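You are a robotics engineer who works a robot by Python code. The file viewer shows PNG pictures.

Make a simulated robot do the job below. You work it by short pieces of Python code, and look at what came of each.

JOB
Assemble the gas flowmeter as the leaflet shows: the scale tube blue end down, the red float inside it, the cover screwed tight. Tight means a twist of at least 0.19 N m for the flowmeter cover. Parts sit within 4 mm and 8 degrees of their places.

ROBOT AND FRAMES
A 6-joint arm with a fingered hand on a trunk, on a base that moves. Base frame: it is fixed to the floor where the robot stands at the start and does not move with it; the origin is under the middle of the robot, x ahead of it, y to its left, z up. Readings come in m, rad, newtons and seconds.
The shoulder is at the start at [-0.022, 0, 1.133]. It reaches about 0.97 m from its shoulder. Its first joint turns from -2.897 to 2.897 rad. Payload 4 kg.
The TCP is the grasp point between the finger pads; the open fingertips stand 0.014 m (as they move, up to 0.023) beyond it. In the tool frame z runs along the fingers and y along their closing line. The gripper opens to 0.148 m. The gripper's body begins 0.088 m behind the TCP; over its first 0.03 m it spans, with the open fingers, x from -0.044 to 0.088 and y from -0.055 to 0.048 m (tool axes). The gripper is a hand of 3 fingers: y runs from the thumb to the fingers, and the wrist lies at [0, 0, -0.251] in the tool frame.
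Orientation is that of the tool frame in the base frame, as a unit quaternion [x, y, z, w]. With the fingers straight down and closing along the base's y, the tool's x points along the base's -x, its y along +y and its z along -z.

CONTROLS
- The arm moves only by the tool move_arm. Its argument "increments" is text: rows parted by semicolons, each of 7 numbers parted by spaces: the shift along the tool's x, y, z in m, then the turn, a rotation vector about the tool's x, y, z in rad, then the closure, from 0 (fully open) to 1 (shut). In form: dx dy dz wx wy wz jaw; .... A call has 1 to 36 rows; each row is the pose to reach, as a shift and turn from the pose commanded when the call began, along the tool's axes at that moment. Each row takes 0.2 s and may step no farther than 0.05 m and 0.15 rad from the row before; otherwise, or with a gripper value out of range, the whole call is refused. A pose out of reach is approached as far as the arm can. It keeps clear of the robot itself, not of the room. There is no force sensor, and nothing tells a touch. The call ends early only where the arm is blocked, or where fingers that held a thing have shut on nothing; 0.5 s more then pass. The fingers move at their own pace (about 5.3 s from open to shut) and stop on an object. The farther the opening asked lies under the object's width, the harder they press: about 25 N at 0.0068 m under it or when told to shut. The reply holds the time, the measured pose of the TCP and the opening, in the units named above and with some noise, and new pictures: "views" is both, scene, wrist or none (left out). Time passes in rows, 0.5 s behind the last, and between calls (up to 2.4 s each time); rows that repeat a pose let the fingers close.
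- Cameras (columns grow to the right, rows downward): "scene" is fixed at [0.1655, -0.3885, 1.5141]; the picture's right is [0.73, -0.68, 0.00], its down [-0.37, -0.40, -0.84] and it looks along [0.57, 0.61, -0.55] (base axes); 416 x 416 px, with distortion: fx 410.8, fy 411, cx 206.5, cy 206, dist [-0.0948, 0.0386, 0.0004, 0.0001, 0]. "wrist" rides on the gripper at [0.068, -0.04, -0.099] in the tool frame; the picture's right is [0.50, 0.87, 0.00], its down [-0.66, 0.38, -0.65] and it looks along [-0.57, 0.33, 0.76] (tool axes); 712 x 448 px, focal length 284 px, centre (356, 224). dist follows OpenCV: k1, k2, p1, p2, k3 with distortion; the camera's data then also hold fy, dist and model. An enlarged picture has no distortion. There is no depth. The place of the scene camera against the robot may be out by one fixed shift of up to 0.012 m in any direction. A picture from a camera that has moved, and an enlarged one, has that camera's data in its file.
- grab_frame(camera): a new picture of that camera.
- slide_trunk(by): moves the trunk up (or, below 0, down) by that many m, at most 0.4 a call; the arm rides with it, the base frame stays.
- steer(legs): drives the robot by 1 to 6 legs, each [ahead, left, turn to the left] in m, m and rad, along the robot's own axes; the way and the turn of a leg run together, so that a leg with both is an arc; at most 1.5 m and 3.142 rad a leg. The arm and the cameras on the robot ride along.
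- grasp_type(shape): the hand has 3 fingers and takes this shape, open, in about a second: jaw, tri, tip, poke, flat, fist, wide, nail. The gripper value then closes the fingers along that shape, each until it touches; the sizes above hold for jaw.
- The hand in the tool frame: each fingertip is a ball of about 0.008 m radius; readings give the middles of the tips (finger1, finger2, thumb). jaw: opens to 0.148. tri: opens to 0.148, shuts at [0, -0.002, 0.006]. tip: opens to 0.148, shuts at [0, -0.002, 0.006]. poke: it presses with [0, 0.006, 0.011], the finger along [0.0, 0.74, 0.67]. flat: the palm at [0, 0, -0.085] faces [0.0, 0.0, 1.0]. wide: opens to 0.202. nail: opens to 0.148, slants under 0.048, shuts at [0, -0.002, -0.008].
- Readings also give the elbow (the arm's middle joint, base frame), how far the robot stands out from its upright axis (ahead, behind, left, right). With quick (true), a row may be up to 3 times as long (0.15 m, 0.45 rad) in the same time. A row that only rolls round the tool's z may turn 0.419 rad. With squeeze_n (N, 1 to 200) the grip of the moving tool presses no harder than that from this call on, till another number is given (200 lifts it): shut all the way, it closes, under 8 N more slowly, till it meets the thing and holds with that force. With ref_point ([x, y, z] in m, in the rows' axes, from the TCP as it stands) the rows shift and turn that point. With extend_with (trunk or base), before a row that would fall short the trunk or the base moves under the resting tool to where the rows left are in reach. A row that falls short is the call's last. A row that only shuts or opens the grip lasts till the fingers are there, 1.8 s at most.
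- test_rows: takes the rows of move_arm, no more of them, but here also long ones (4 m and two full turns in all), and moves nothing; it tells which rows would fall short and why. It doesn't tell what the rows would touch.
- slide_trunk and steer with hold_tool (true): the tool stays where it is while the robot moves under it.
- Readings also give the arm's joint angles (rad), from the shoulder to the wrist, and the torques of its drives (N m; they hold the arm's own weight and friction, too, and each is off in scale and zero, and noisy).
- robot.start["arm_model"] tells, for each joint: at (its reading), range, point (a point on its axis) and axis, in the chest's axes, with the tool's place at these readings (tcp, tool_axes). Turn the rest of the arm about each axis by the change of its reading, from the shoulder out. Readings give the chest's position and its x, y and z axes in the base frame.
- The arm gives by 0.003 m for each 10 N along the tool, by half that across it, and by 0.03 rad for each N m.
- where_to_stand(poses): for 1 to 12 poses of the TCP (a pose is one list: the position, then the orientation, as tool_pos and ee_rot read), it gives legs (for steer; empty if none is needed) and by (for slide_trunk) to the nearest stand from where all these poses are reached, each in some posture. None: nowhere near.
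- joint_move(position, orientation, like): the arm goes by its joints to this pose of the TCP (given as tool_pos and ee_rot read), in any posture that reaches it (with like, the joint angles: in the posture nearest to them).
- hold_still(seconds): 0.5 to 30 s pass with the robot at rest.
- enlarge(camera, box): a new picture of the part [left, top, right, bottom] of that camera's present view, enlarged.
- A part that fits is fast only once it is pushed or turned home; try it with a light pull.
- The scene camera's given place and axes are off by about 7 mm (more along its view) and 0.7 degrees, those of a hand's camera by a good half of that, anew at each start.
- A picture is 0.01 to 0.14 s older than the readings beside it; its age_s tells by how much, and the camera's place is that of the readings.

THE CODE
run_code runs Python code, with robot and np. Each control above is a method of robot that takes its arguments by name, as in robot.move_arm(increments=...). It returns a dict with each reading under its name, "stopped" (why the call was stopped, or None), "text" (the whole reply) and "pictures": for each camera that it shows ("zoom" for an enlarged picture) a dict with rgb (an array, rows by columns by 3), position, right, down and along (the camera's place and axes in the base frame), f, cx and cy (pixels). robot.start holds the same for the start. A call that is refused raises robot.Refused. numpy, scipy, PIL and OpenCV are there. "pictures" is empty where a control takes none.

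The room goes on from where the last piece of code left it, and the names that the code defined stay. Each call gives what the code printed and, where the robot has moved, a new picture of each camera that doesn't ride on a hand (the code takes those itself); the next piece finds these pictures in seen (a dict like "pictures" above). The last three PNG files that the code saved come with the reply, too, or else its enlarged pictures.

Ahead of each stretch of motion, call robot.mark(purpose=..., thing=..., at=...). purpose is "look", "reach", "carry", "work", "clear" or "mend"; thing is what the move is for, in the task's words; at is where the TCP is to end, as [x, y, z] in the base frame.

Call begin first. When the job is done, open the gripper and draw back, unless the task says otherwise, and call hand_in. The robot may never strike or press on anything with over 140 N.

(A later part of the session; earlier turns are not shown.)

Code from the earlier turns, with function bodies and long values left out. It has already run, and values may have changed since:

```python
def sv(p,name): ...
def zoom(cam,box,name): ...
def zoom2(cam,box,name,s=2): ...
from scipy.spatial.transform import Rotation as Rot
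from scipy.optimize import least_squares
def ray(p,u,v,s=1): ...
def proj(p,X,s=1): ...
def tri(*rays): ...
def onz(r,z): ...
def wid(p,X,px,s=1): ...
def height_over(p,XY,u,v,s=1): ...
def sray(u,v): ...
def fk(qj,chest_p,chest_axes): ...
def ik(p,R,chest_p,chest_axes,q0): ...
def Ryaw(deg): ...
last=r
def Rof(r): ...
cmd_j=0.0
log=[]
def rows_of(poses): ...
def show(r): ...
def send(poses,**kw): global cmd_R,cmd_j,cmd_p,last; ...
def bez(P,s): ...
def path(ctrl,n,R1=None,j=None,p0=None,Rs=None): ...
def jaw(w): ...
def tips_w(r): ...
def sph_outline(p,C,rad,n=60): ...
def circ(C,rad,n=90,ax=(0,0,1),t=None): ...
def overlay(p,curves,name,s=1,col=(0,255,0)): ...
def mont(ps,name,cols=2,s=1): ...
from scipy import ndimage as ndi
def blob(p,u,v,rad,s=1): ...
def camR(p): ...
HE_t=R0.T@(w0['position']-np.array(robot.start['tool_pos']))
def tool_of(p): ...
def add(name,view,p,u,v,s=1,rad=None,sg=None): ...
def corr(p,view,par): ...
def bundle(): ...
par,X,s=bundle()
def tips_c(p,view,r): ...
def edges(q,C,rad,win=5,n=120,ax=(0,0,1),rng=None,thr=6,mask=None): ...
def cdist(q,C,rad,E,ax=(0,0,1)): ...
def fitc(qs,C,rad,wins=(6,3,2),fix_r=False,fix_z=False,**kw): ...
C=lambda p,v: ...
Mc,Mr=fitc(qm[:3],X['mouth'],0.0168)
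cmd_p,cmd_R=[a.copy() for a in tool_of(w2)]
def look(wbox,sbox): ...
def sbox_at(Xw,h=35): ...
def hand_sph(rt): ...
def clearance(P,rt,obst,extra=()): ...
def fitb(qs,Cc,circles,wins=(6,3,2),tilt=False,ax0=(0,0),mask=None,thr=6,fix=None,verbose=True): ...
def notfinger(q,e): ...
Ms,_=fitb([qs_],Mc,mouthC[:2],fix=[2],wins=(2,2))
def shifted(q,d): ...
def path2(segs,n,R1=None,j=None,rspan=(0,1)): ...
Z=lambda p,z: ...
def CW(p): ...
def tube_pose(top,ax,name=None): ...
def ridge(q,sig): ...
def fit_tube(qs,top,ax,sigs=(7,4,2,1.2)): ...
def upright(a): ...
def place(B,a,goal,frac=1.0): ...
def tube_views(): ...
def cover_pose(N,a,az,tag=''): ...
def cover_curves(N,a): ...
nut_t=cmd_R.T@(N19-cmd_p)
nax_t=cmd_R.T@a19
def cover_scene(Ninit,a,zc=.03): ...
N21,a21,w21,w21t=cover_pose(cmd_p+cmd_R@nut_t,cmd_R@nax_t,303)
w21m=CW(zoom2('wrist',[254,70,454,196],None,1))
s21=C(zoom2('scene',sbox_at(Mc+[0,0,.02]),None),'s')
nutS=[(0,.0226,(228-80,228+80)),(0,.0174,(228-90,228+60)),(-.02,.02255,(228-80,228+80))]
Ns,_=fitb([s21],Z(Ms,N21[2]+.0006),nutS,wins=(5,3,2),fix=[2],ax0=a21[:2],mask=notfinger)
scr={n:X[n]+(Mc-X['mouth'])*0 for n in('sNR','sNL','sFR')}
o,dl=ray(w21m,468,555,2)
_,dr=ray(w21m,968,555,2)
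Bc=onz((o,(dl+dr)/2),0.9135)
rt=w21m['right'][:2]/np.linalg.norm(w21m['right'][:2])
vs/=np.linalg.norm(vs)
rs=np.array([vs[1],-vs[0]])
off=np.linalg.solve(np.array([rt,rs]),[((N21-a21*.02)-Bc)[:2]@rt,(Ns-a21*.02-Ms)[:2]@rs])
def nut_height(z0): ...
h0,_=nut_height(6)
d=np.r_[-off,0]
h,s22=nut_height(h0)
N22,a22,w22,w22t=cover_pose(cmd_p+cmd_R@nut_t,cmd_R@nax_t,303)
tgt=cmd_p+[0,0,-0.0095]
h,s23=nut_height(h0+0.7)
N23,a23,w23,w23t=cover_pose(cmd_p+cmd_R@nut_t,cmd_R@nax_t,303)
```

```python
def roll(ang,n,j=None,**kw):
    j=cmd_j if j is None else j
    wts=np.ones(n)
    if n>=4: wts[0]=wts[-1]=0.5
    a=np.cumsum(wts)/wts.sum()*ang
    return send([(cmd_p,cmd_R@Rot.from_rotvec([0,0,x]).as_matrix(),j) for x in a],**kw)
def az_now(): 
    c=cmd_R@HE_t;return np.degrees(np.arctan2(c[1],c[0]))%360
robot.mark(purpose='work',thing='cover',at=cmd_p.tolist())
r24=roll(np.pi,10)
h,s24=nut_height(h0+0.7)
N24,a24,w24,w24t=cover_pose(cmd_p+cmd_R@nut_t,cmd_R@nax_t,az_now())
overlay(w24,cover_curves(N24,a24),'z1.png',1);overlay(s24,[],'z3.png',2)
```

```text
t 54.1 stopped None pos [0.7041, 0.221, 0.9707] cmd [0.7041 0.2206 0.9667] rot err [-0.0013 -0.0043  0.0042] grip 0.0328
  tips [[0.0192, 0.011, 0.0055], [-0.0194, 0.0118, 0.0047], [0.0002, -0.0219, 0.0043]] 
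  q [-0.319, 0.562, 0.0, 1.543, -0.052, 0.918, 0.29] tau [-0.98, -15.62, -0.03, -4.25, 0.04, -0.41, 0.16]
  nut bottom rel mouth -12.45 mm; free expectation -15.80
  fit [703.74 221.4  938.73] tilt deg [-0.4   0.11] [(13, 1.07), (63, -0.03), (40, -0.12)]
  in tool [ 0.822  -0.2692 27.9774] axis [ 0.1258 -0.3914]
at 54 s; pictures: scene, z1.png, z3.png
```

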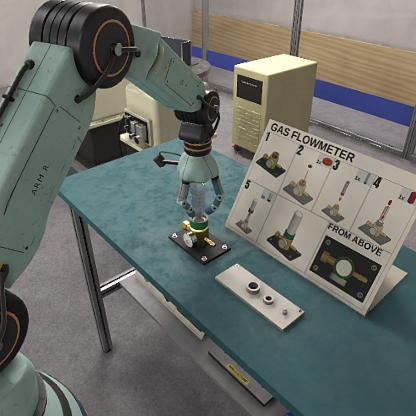

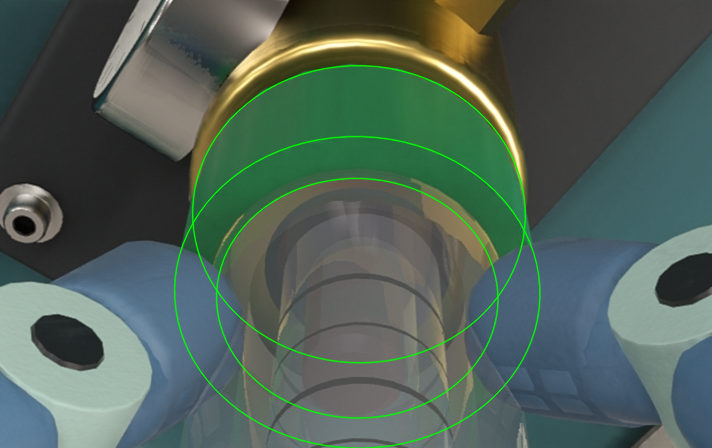

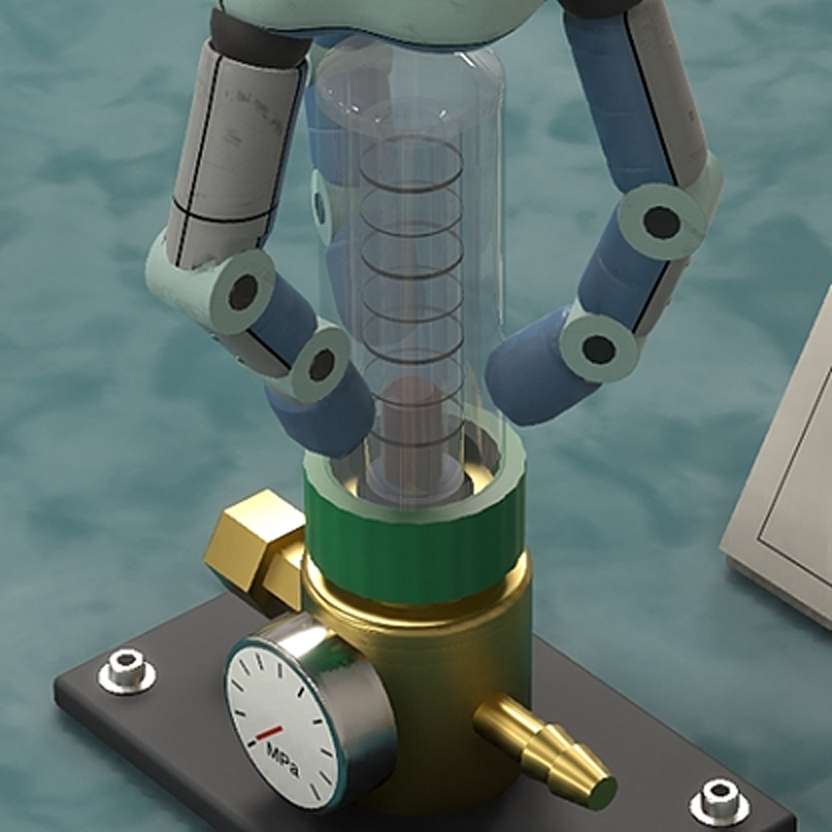

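```python
r25=roll(2.6,9,squeeze_n=12)
h,s25=nut_height(h0+0.7)
w25=CW(zoom2('wrist',[274,118,434,218],None,1))
overlay(w25,[],'z1.png',1);overlay(s25,[],'z3.png',2)
a=zoom2('scene',[262,205,312,255],'z2.png')
```

```text
t 56.2 stopped None pos [0.7043, 0.2208, 0.9705] cmd [0.7041 0.2206 0.9667] rot err [ 0.0007 -0.0072  0.0021] grip 0.0324
  tips [[0.0192, 0.011, 0.0055], [-0.0198, 0.0109, 0.0052], [0.0002, -0.0225, 0.0048]] 
  q [-0.319, 0.56, 0.0, 1.546, -0.049, 0.913, 2.892] tau [-0.81, -16.59, -0.25, -4.64, -0.07, -0.53, 0.09]
  nut bottom rel mouth -13.17 mm; free expectation -15.80
at 56 s; pictures: scene, z1.png, z3.png, z2.png
```

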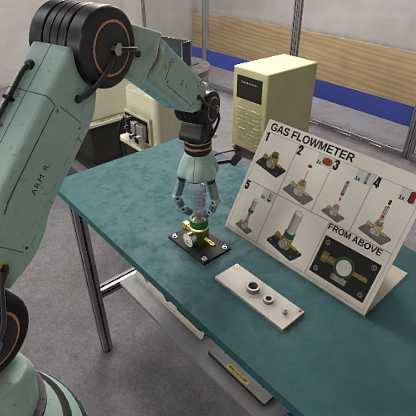

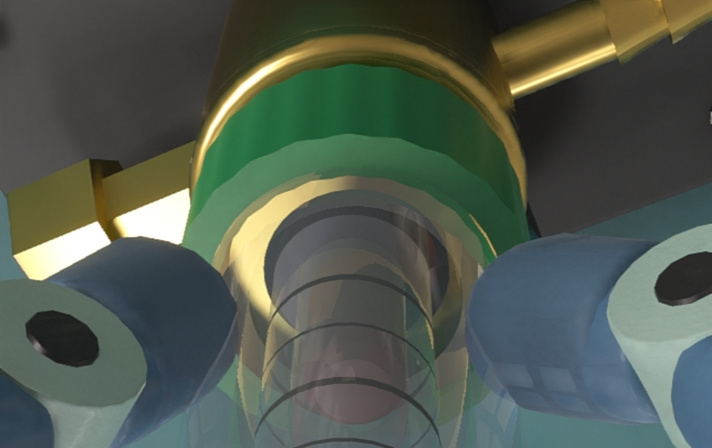

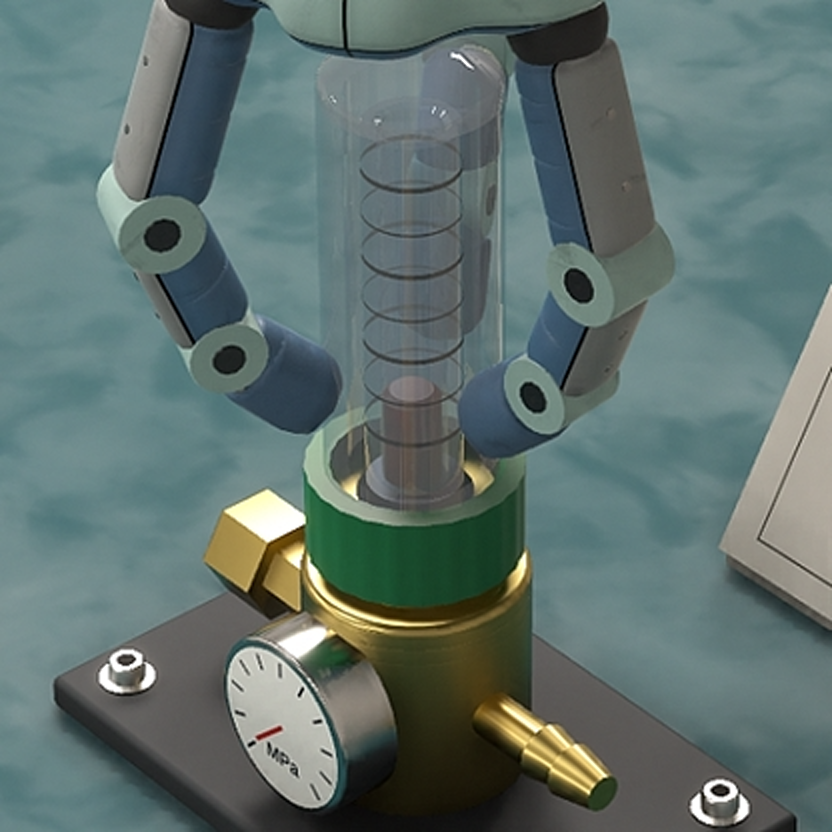

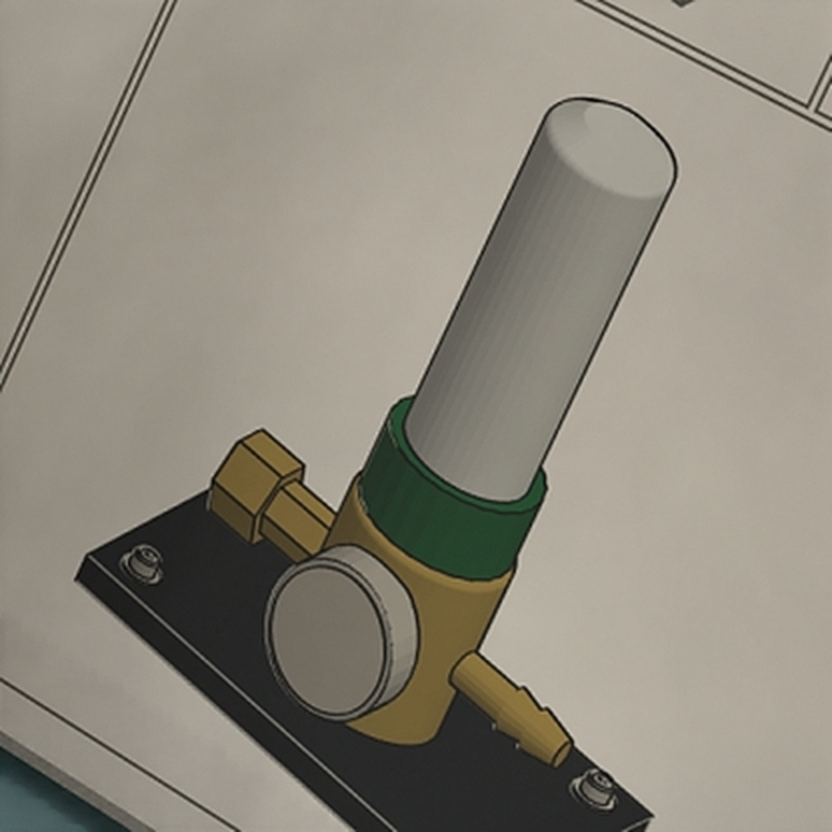

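```python
def rewind(sq):
    ang=-2.93-last['joint angles'][6];n=16
    wts=np.ones(n);wts[0]=wts[-1]=0.5;a=np.cumsum(wts)/wts.sum()*ang
    jo=jaw(0.048)
    P=[(cmd_p,cmd_R,jo)]+[(cmd_p,cmd_R@Rot.from_rotvec([0,0,x]).as_matrix(),jo) for x in a]
    rows='; '.join('0 0 0 0 0 %.5f %.4f'%(x,j) for x,j in [(0,jo)]+[(x,jo) for x in a]+[(a[-1],1.0)])
    return rows,ang
def send_roll(rows,ang,dz=0,j=1.0,**kw):
    global cmd_p,cmd_R,cmd_j,last
    r=robot.move_arm(increments=rows,**kw)
    cmd_p=cmd_p+cmd_R@[0,0,dz];cmd_R=cmd_R@Rot.from_rotvec([0,0,ang]).as_matrix();cmd_j=j
    last=r;log.append((cmd_p.copy(),cmd_R.copy(),r));show(r)
    if r['stopped']: print(r['text'])
    return r
rows,ang=rewind(12)
t=robot.test_rows(increments=rows)['text'];print(t)
assert 'every row is in reach' in t
r26=send_roll(rows,ang,squeeze_n=12)
h,s26=nut_height(h0+0.7)
w26=CW(zoom2('wrist',[274,118,434,218],None,1))
assert not r26['stopped'] and 0.028<r26['grip_width']<0.038
a=[0.14]+list(0.14+np.cumsum([.3,.33,.33,.33,.33,.19]))
rows='; '.join('0 0 0.0015 0 0 %.4f 1'%x for x in a)
r27=send_roll(rows,a[-1],dz=0.0015)
h,s27=nut_height(h0+0.7)
w27=CW(zoom2('wrist',[274,118,434,218],None,1))
mont([w26,w27],'z1.png');mont([s26,s27],'z2.png',2,2)
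```

```text
every row is in reach
fingertips at the last pose, as now bent (base frame): [[0.695, 0.2, 0.963], [0.69, 0.24, 0.963], [0.726, 0.224, 0.963]]
t 62.0 stopped None pos [0.7036, 0.2214, 0.9674] cmd [0.7041 0.2206 0.9667] rot err [ 0.0002 -0.0028 -0.004 ] grip 0.0331
  tips [[0.0205, 0.0116, 0.0056], [-0.0215, 0.0123, 0.0052], [0.0002, -0.0225, 0.0048]] 
  q [-0.318, 0.565, 0.0, 1.543, -0.049, 0.913, -2.93] tau [-1.17, -18.94, 0.36, -6.12, -0.12, -0.51, 0.1]
  nut bottom rel mouth -13.15 mm; free expectation -15.80
t 64.0 stopped None pos [0.7035, 0.2217, 0.9676] cmd [0.7041 0.2206 0.9652] rot err [ 0.0017 -0.0022 -0.0003] grip 0.033
  tips [[0.0205, 0.0116, 0.0056], [-0.0215, 0.0123, 0.0052], [0.0002, -0.0225, 0.0048]] 
  q [-0.318, 0.564, 0.0, 1.548, -0.049, 0.909, -0.979] tau [-1.29, -18.66, 0.07, -5.93, -0.13, -0.26, 0.19]
  nut bottom rel mouth -13.58 mm; free expectation -17.30
at 64 s; pictures: scene, z1.png, z2.png
```

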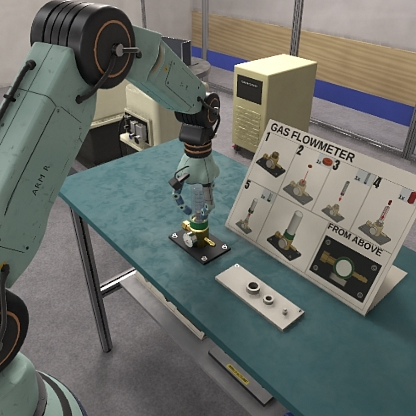

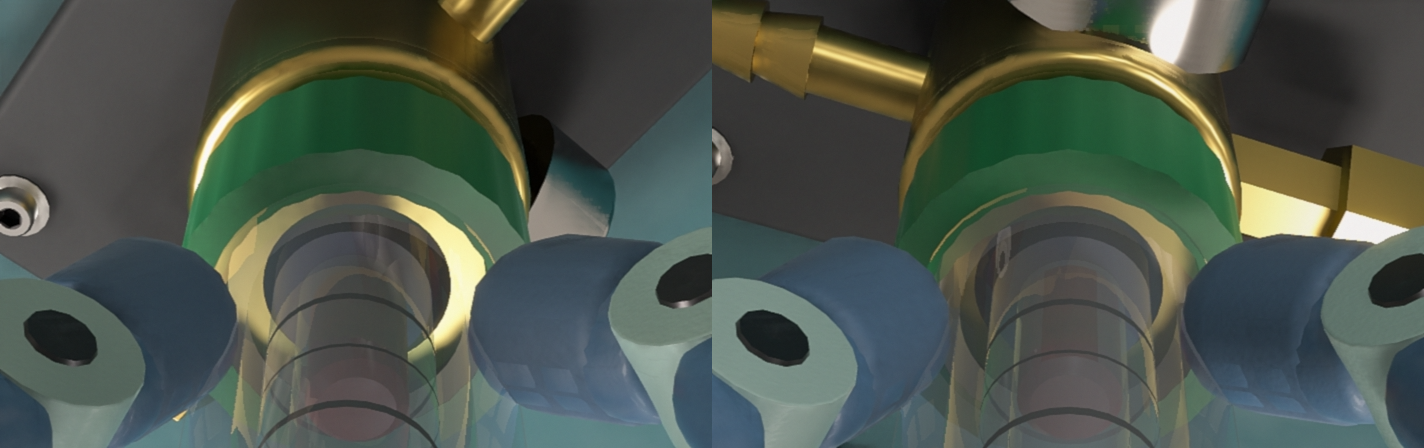

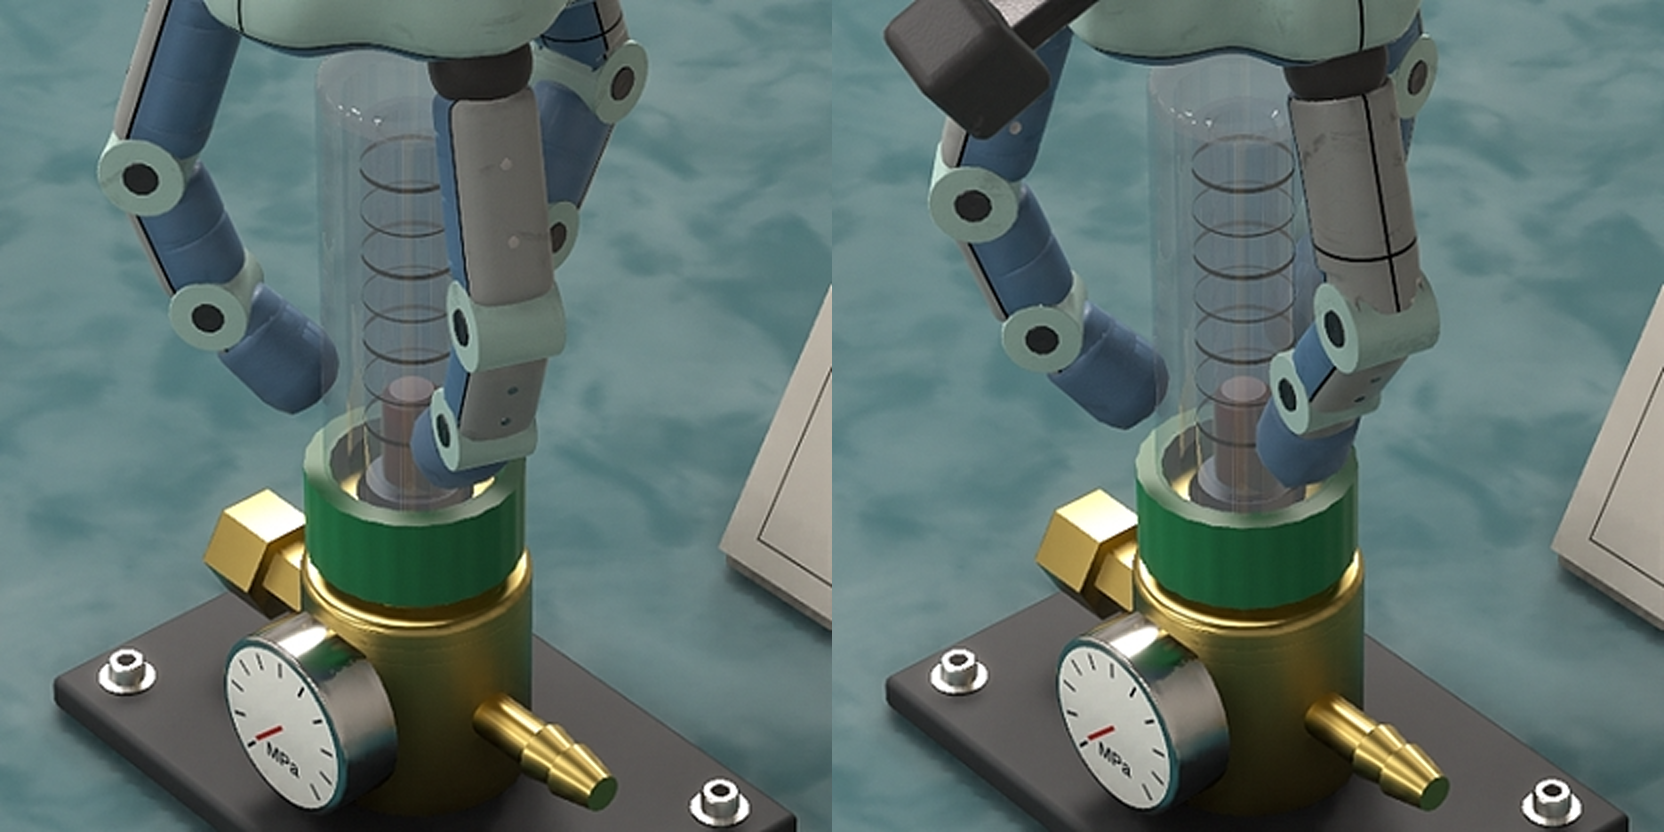

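```python
def turn(ang,n,**kw):
    wts=np.ones(n)
    if n>=4: wts[0]=wts[-1]=0.5
    a=np.cumsum(wts)/wts.sum()*ang
    r=send_roll('; '.join('0 0 0 0 0 %.5f 1'%x for x in a),ang,**kw)
    h,s=nut_height(h0+0.7);w=CW(zoom2('wrist',[274,118,434,218],None,1))
    return r,h,s,w
r28,h,s28,w28=turn(1.95,7)
mont([w27,w28],'z1.png');mont([s27,s28],'z2.png',2,2)
```

```text
t 65.8 stopped None pos [0.7042, 0.2225, 0.9666] cmd [0.7041 0.2206 0.9652] rot err [-0.0017 -0.0054  0.0018] grip 0.0336
  tips [[0.0203, 0.0106, 0.0051], [-0.0203, 0.0114, 0.0051], [0.0002, -0.0225, 0.0048]] 
  q [-0.319, 0.567, 0.0, 1.545, -0.051, 0.909, 0.97] tau [-0.82, -19.53, 0.13, -6.07, -0.06, -0.41, 0.18]
  nut bottom rel mouth -14.05 mm; free expectation -17.30
at 66 s; pictures: scene, z1.png, z2.png
```

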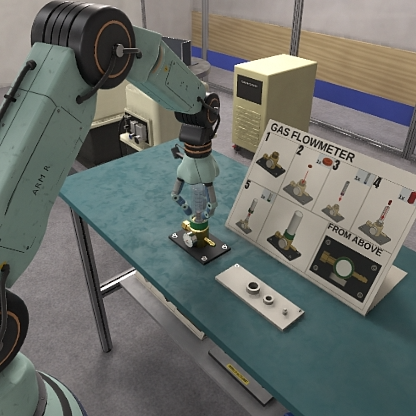

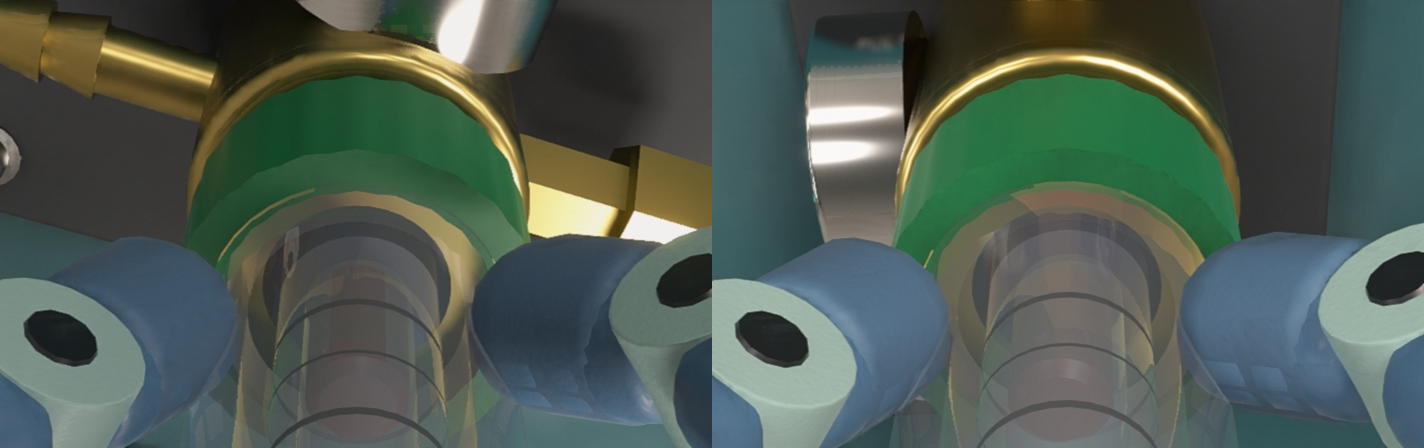

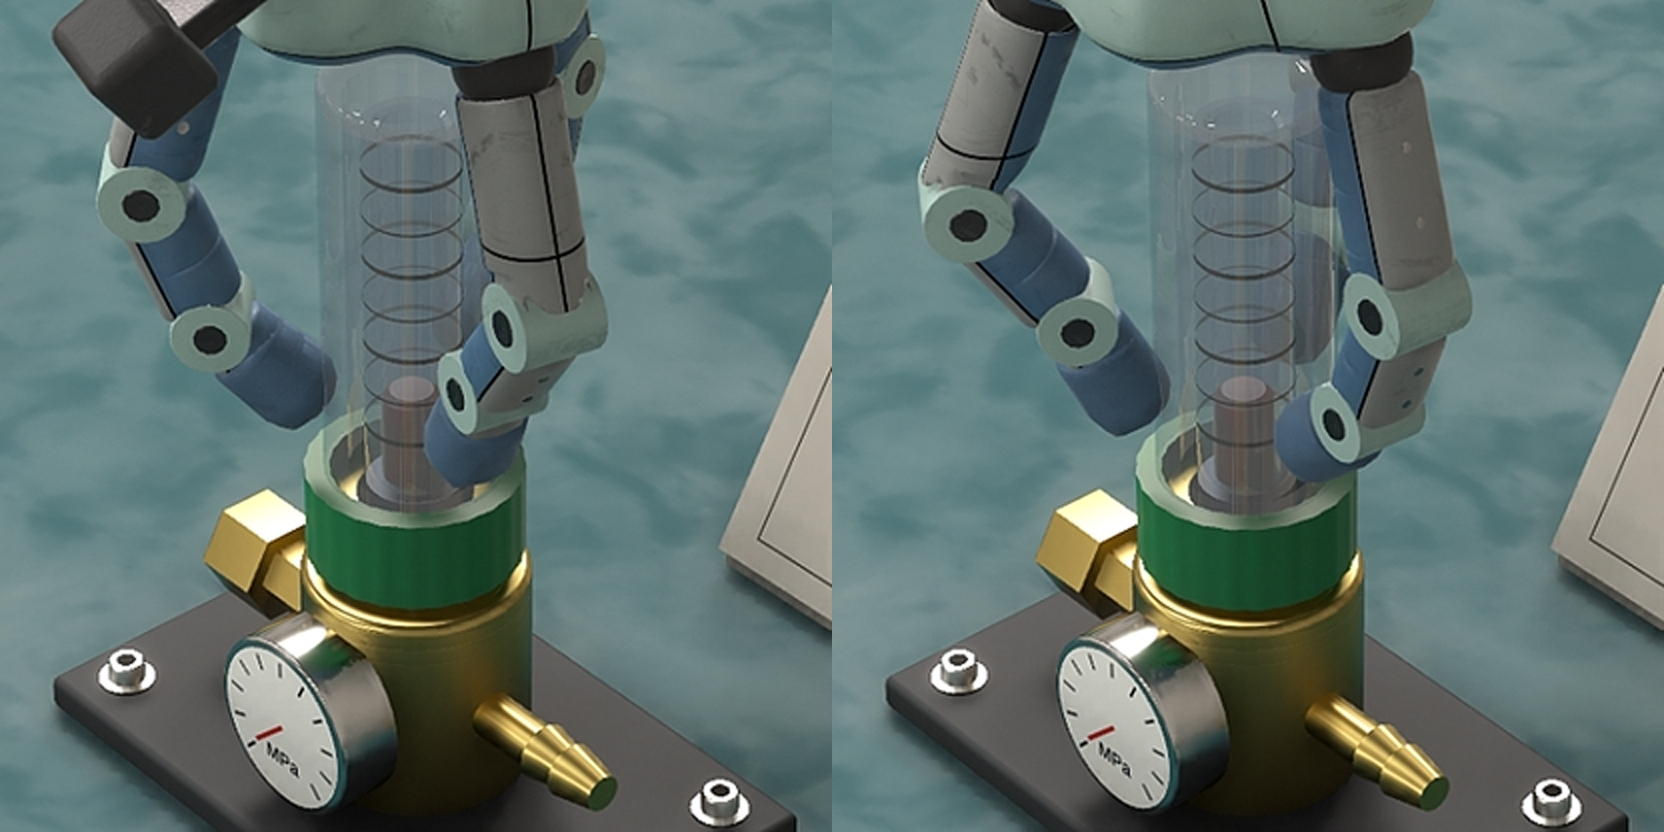

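```python
r29,h,s29,w29=turn(1.95,7)
mont([w28,w29],'z1.png');mont([s28,s29],'z2.png',2,2)
```

```text
t 67.7 stopped None pos [0.7043, 0.2221, 0.9662] cmd [0.7041 0.2206 0.9652] rot err [0.001  0.0018 0.0015] grip 0.0335
  tips [[0.0203, 0.0106, 0.0051], [-0.0203, 0.0114, 0.0051], [0.0002, -0.0225, 0.0048]] 
  q [-0.318, 0.571, 0.0, 1.541, -0.045, 0.915, 2.916] tau [-1.62, -19.0, 0.25, -6.1, -0.09, -0.3, 0.08]
  nut bottom rel mouth -14.56 mm; free expectation -17.30
at 68 s; pictures: scene, z1.png, z2.png
```

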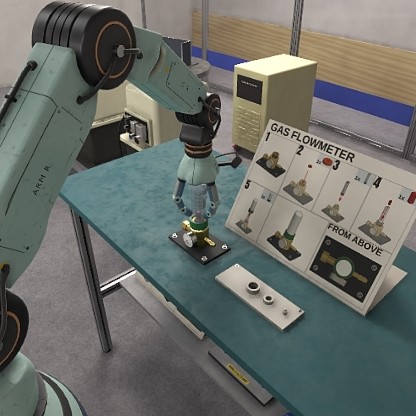

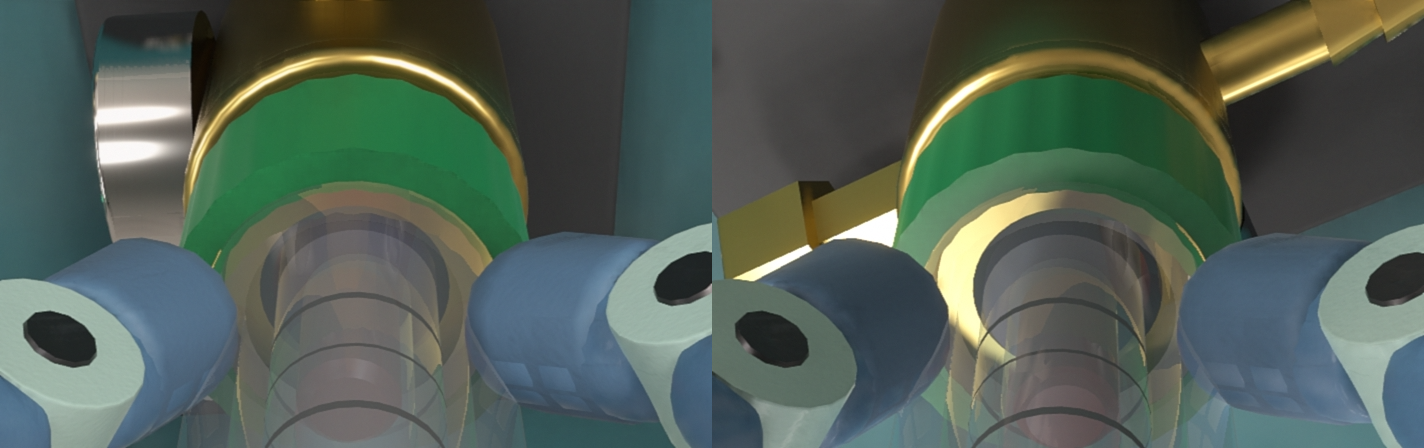

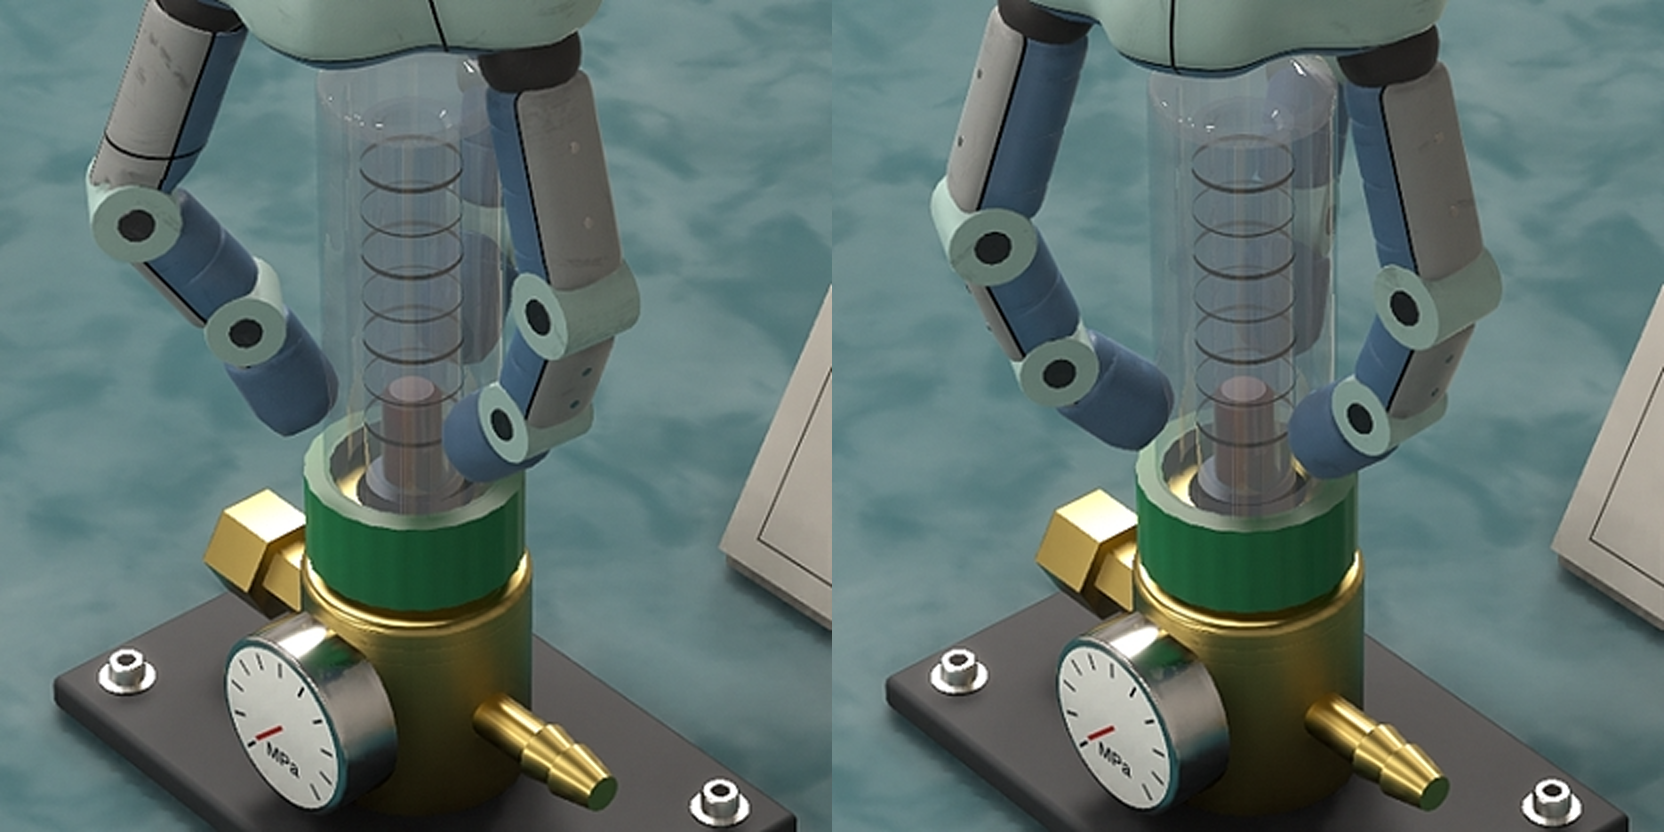

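```python
rows,ang=rewind(12)
assert 'every row is in reach' in robot.test_rows(increments=rows)['text']
r30=send_roll(rows,ang,squeeze_n=12)
h,s30=nut_height(h0+0.7)
w30=CW(zoom2('wrist',[274,118,434,218],None,1))
assert not r30['stopped'] and 0.028<r30['grip_width']<0.038
a=[0.14]+list(0.14+np.cumsum([.28,.3,.3,.25,.13]))
rows='; '.join('0 0 0.001 0 0 %.4f 1'%x for x in a)
r31=send_roll(rows,a[-1],dz=0.001)
h,s31=nut_height(h0+0.7)
w31=CW(zoom2('wrist',[274,118,434,218],None,1))
mont([w30,w31],'z1.png');mont([s30,s31],'z2.png',2,2)
```

```text
t 73.4 stopped None pos [0.7038, 0.2217, 0.9649] cmd [0.7041 0.2206 0.9652] rot err [ 0.0015 -0.0013 -0.0028] grip 0.0324
  tips [[0.0201, 0.0117, 0.0056], [-0.0212, 0.0121, 0.005], [0.0005, -0.0234, 0.0054]] 
  q [-0.318, 0.569, 0.0, 1.545, -0.049, 0.909, -2.923] tau [-1.21, -19.71, 0.47, -6.05, -0.04, -0.4, 0.15]
  nut bottom rel mouth -14.57 mm; free expectation -17.30
t 75.0 stopped None pos [0.7034, 0.2219, 0.9645] cmd [0.7041 0.2206 0.9642] rot err [ 0.0017  0.0023 -0.0025] grip 0.0323
  tips [[0.0202, 0.0113, 0.0049], [-0.0203, 0.0126, 0.0055], [0.0005, -0.0234, 0.0054]] 
  q [-0.318, 0.571, 0.0, 1.543, -0.045, 0.911, -1.527] tau [-1.26, -18.7, -0.16, -6.47, -0.05, -0.25, 0.11]
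  nut bottom rel mouth -14.96 mm; free expectation -18.30
at 75 s; pictures: scene, z1.png, z2.png
```

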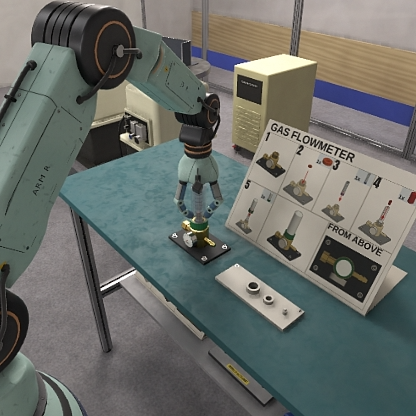

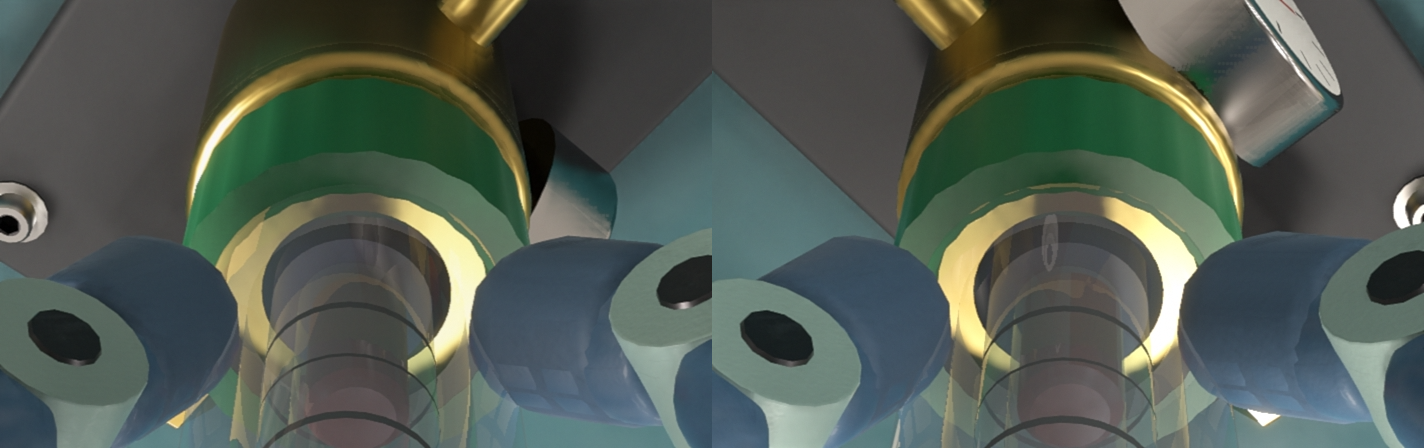

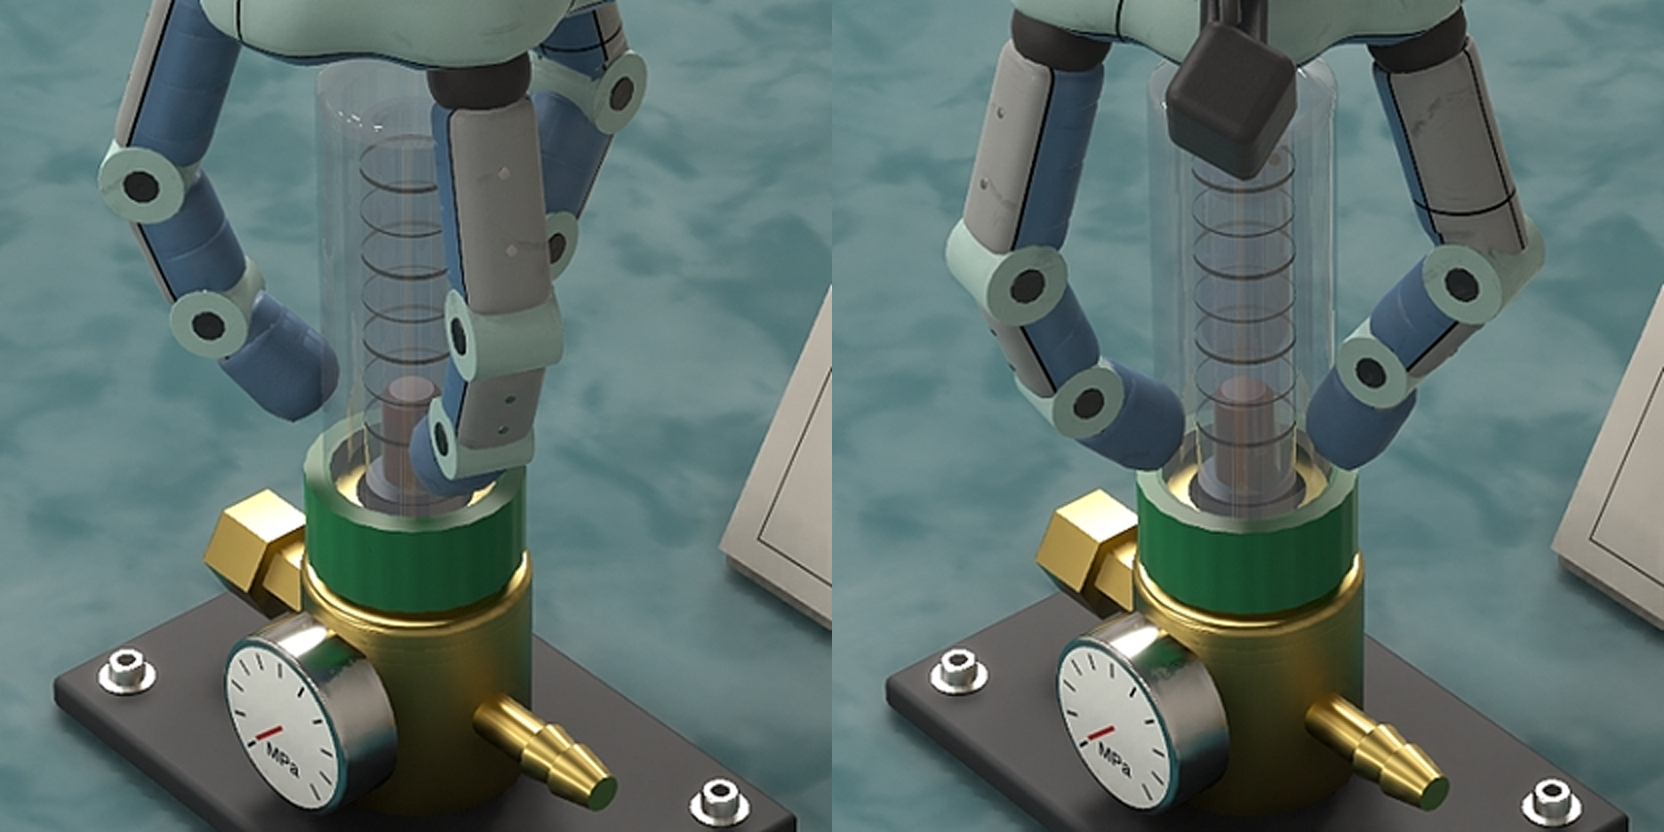

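```python
hp=h;ws=[w31];ss=[s31]
for k in range(3):
    ang=min(1.48,2.93-last['joint angles'][6])
    r,h,s_,w_=turn(ang,6);ws.append(w_);ss.append(s_)
    if r['stopped'] or abs(r['joint torques'][6]-0.12)>0.12 or hp-h<0.22: break
    hp=h
mont(ws[-2:],'z1.png');mont(ss[-2:],'z2.png',2,2)
```

```text
t 76.8 stopped None pos [0.7035, 0.2222, 0.9644] cmd [0.7041 0.2206 0.9642] rot err [ 0.0028  0.0005 -0.0033] grip 0.0326
  tips [[0.0195, 0.0122, 0.0056], [-0.0203, 0.0126, 0.0055], [0.0005, -0.0234, 0.0054]] 
  q [-0.318, 0.569, 0.0, 1.546, -0.045, 0.908, -0.045] tau [-0.29, -19.47, -0.07, -8.05, -0.6, -0.69, 0.17]
  nut bottom rel mouth -15.95 mm; free expectation -18.30
t 78.3 stopped None pos [0.7043, 0.2221, 0.9645] cmd [0.7041 0.2206 0.9642] rot err [-0.001   0.0039 -0.0004] grip 0.0326
  tips [[0.0195, 0.0122, 0.0056], [-0.0203, 0.0126, 0.0055], [0.0005, -0.0234, 0.0054]] 
  q [-0.318, 0.572, 0.0, 1.541, -0.047, 0.913, 1.433] tau [-1.02, -19.37, 0.39, -5.65, -0.14, -0.44, 0.18]
  nut bottom rel mouth -16.21 mm; free expectation -18.30
t 80.3 stopped None pos [0.7044, 0.2216, 0.9646] cmd [0.7041 0.2206 0.9642] rot err [ 0.0018 -0.001   0.0017] grip 0.0325
  tips [[0.0188, 0.0106, 0.0046], [-0.0203, 0.0126, 0.0055], [0.0005, -0.0234, 0.0054]] 
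  q [-0.318, 0.571, 0.0, 1.543, -0.049, 0.911, 2.909] tau [-1.52, -22.02, 0.47, -7.82, 0.0, -0.33, 0.04]
  nut bottom rel mouth -16.37 mm; free expectation -18.30
at 80 s; pictures: scene, z1.png, z2.png
```

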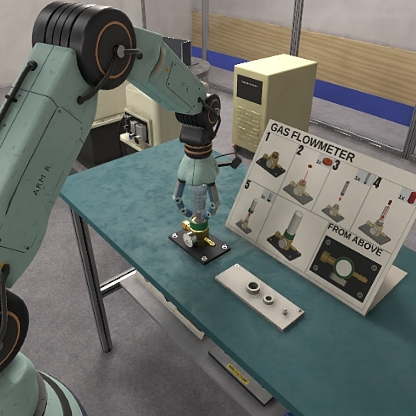

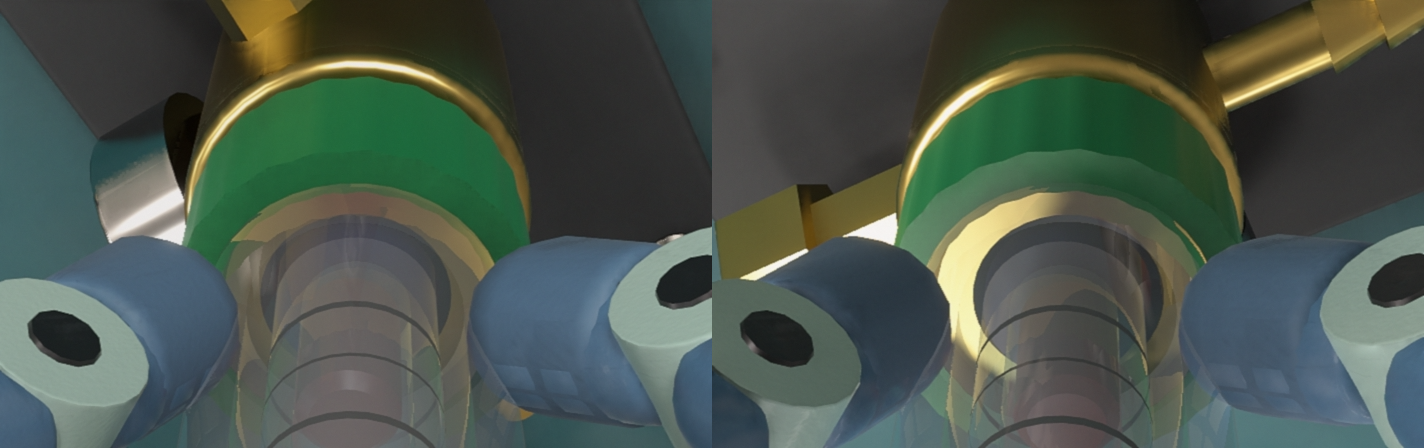

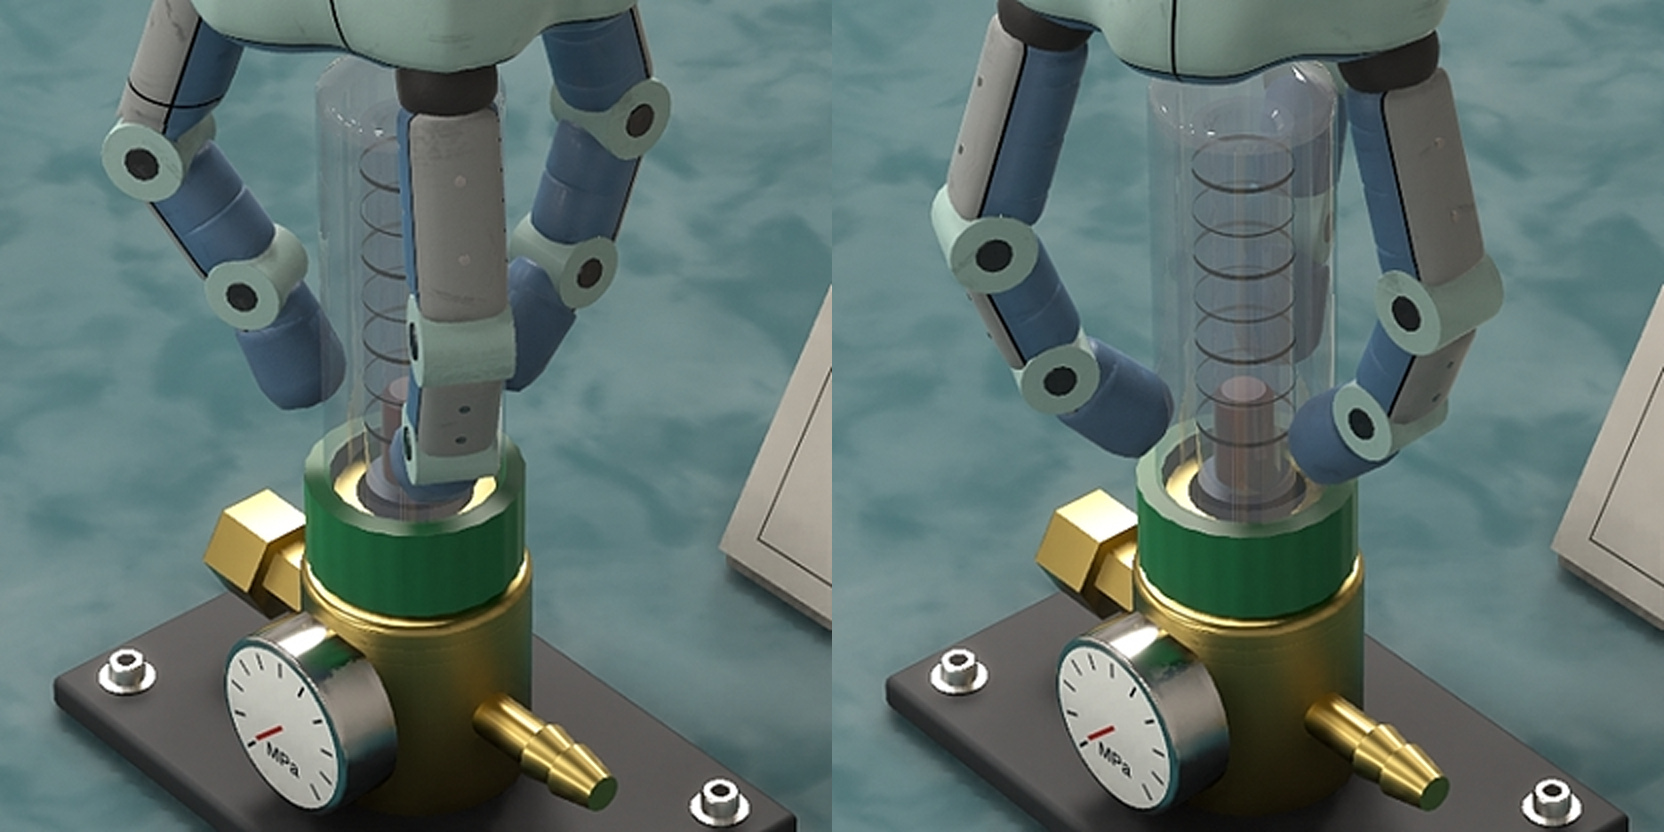

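```python
def top_height(s,z0):
    z=Ms[2]+z0/1000+.02
    for win in (4,2):
        E=edges(s,Z(Ms,z),.02255,win,rng=(228-45,228+45),n=60,thr=3)
        z=least_squares(lambda y:cdist(s,Z(Ms,y[0]),.02255,E),[z],loss='soft_l1',x_scale=1e-3).x[0]
    return round((z-Ms[2]-.02)*1000,2)
print([top_height(s_,z) for s_,z in zip([s23,s24,s25,s27,s28,s29]+ss,[-11.7,-12.4,-13.1,-13.6,-14,-14.5,-15,-15.3,-15.6,-16])])
import matplotlib;matplotlib.use('Agg');import matplotlib.pyplot as plt
def knurl(w):
    im=ndi.gaussian_filter(w['rgb'].astype(float),(0.6,1,0));g=(im[...,1]-im[...,0])/(im[...,1]+im[...,0]+10);xs=np.arange(235,480);ys=[]
    for x in xs:
        c=g[55:190,x];i=np.argmax(c>0.15);ys.append(55+i-1+(0.15-c[i-1])/(c[i]-c[i-1]+1e-9))
    ys=np.array(ys);return xs,ndi.gaussian_filter1d(ys-np.polyval(np.polyfit(xs-356,ys,4),xs-356),2)
def kplot(W,name='z1.png'):
    plt.figure(figsize=(9,7))
    for i,(n,w) in enumerate(W):
        x,y=knurl(w);plt.plot(x,np.clip(y,-2,2)-3*i);plt.text(482,-3*i,n)
    plt.grid();plt.savefig(name);plt.close()
kplot([('26',w26),('27',w27),('28',w28),('29',w29),('30',w30)]+[('31+%d'%i,w) for i,w in enumerate(ws)])
print([l[2]['joint torques'][6] for l in log])
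```

```text
[np.float64(-11.69), np.float64(-12.43), np.float64(-13.04), np.float64(-13.5), np.float64(-13.96), np.float64(-14.43), np.float64(-14.75), np.float64(-15.12), np.float64(-15.46), np.float64(-15.83)]
Traceback (most recent call last):
  File "code54", line 9, in <module>
    import matplotlib;matplotlib.use('Agg');import matplotlib.pyplot as plt
    ^^^^^^^^^^^^^^^^^
ModuleNotFoundError: No module named 'matplotlib'
at 80 s; pictures: none, as the robot has not moved
```

```python
def turn(ang,n,hp,dz=0,**kw):
    wts=np.ones(n)
    if n>=4: wts[0]=wts[-1]=0.5
    a=np.cumsum(wts)/wts.sum()*ang
    r=send_roll('; '.join('0 0 %.4f 0 0 %.5f 1'%(dz,x) for x in a),ang,dz=dz,**kw)
    s=C(zoom2('scene',sbox_at(Mc+[0,0,.02]),None),'s');w=CW(zoom2('wrist',[274,118,434,218],None,1))
    h=top_height(s,hp-ang*0.2);print('  height',h,'sank %.2f of %.2f'%(hp-h,ang*1.5/2/np.pi))
    return r,h,s,w
hp=-15.83
rows,ang=rewind(12)
assert 'every row is in reach' in robot.test_rows(increments=rows)['text']
r=send_roll(rows,ang,squeeze_n=12)
assert not r['stopped'] and 0.028<r['grip_width']<0.038
ws=[CW(zoom2('wrist',[274,118,434,218],None,1))];ss=[C(zoom2('scene',sbox_at(Mc+[0,0,.02]),None),'s')]
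for k in range(4):
    ang=min(1.465,2.93-last['joint angles'][6])
    r,h,s_,w_=turn(ang,6,hp,dz=0.0015 if k==0 else 0);ws.append(w_);ss.append(s_)
    stop=r['stopped'] or abs(r['joint torques'][6]-0.12)>0.12 or hp-h<0.26
    hp=h
    if stop: break
mont(ws[-2:],'z1.png');mont(ss[-2:],'z2.png',2,2)
```

```text
t 86.1 stopped None pos [0.7034, 0.2216, 0.9665] cmd [0.7041 0.2206 0.9642] rot err [ 0.0002 -0.0028 -0.0018] grip 0.0325
  tips [[0.0198, 0.012, 0.0048], [-0.0213, 0.0125, 0.005], [0.0005, -0.0234, 0.0054]] 
  q [-0.318, 0.567, 0.0, 1.545, -0.051, 0.908, -2.925] tau [-1.37, -18.5, 0.2, -6.41, -0.05, -0.12, 0.12]
t 88.1 stopped None pos [0.7041, 0.2211, 0.9646] cmd [0.7041 0.2206 0.9627] rot err [ 0.0005 -0.004   0.003 ] grip 0.0325
  tips [[0.0213, 0.0101, 0.0051], [-0.0192, 0.0126, 0.005], [0.0005, -0.0234, 0.0054]] 
  q [-0.318, 0.569, 0.0, 1.546, -0.051, 0.906, -1.463] tau [-0.99, -17.32, 0.38, -5.43, -0.04, -0.42, 0.16]
  height -16.17 sank 0.34 of 0.35
t 89.8 stopped None pos [0.7036, 0.2213, 0.9642] cmd [0.7041 0.2206 0.9627] rot err [ 0.      0.     -0.0067] grip 0.0325
  tips [[0.0201, 0.0111, 0.0053], [-0.0192, 0.0126, 0.005], [0.0005, -0.0234, 0.0054]] 
  q [-0.318, 0.571, 0.0, 1.543, -0.049, 0.911, 0.01] tau [-1.19, -17.69, 0.17, -4.9, 0.07, -0.2, 0.24]
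  height -16.53 sank 0.36 of 0.35
t 91.4 stopped None pos [0.7036, 0.2228, 0.964] cmd [0.7041 0.2206 0.9627] rot err [ 0.0028 -0.0035 -0.0037] grip 0.0323
  tips [[0.0203, 0.0127, 0.0043], [-0.0192, 0.0126, 0.005], [0.0005, -0.0234, 0.0054]] 
  q [-0.318, 0.569, 0.0, 1.546, -0.045, 0.904, 1.47] tau [-0.93, -17.02, 0.43, -5.34, 0.13, -0.27, 0.1]
  height -16.87 sank 0.34 of 0.35
t 93.0 stopped None pos [0.7039, 0.2223, 0.9639] cmd [0.7041 0.2206 0.9627] rot err [ 0.0033 -0.0064 -0.0001] grip 0.0322
  tips [[0.0203, 0.0127, 0.0043], [-0.0214, 0.0113, 0.0051], [0.0005, -0.0234, 0.0054]] 
  q [-0.318, 0.567, 0.0, 1.552, -0.047, 0.897, 2.93] tau [-1.08, -18.93, 0.14, -5.64, 0.05, -0.17, 0.11]
  height -17.23 sank 0.36 of 0.35
at 93 s; pictures: scene, z1.png, z2.png
```

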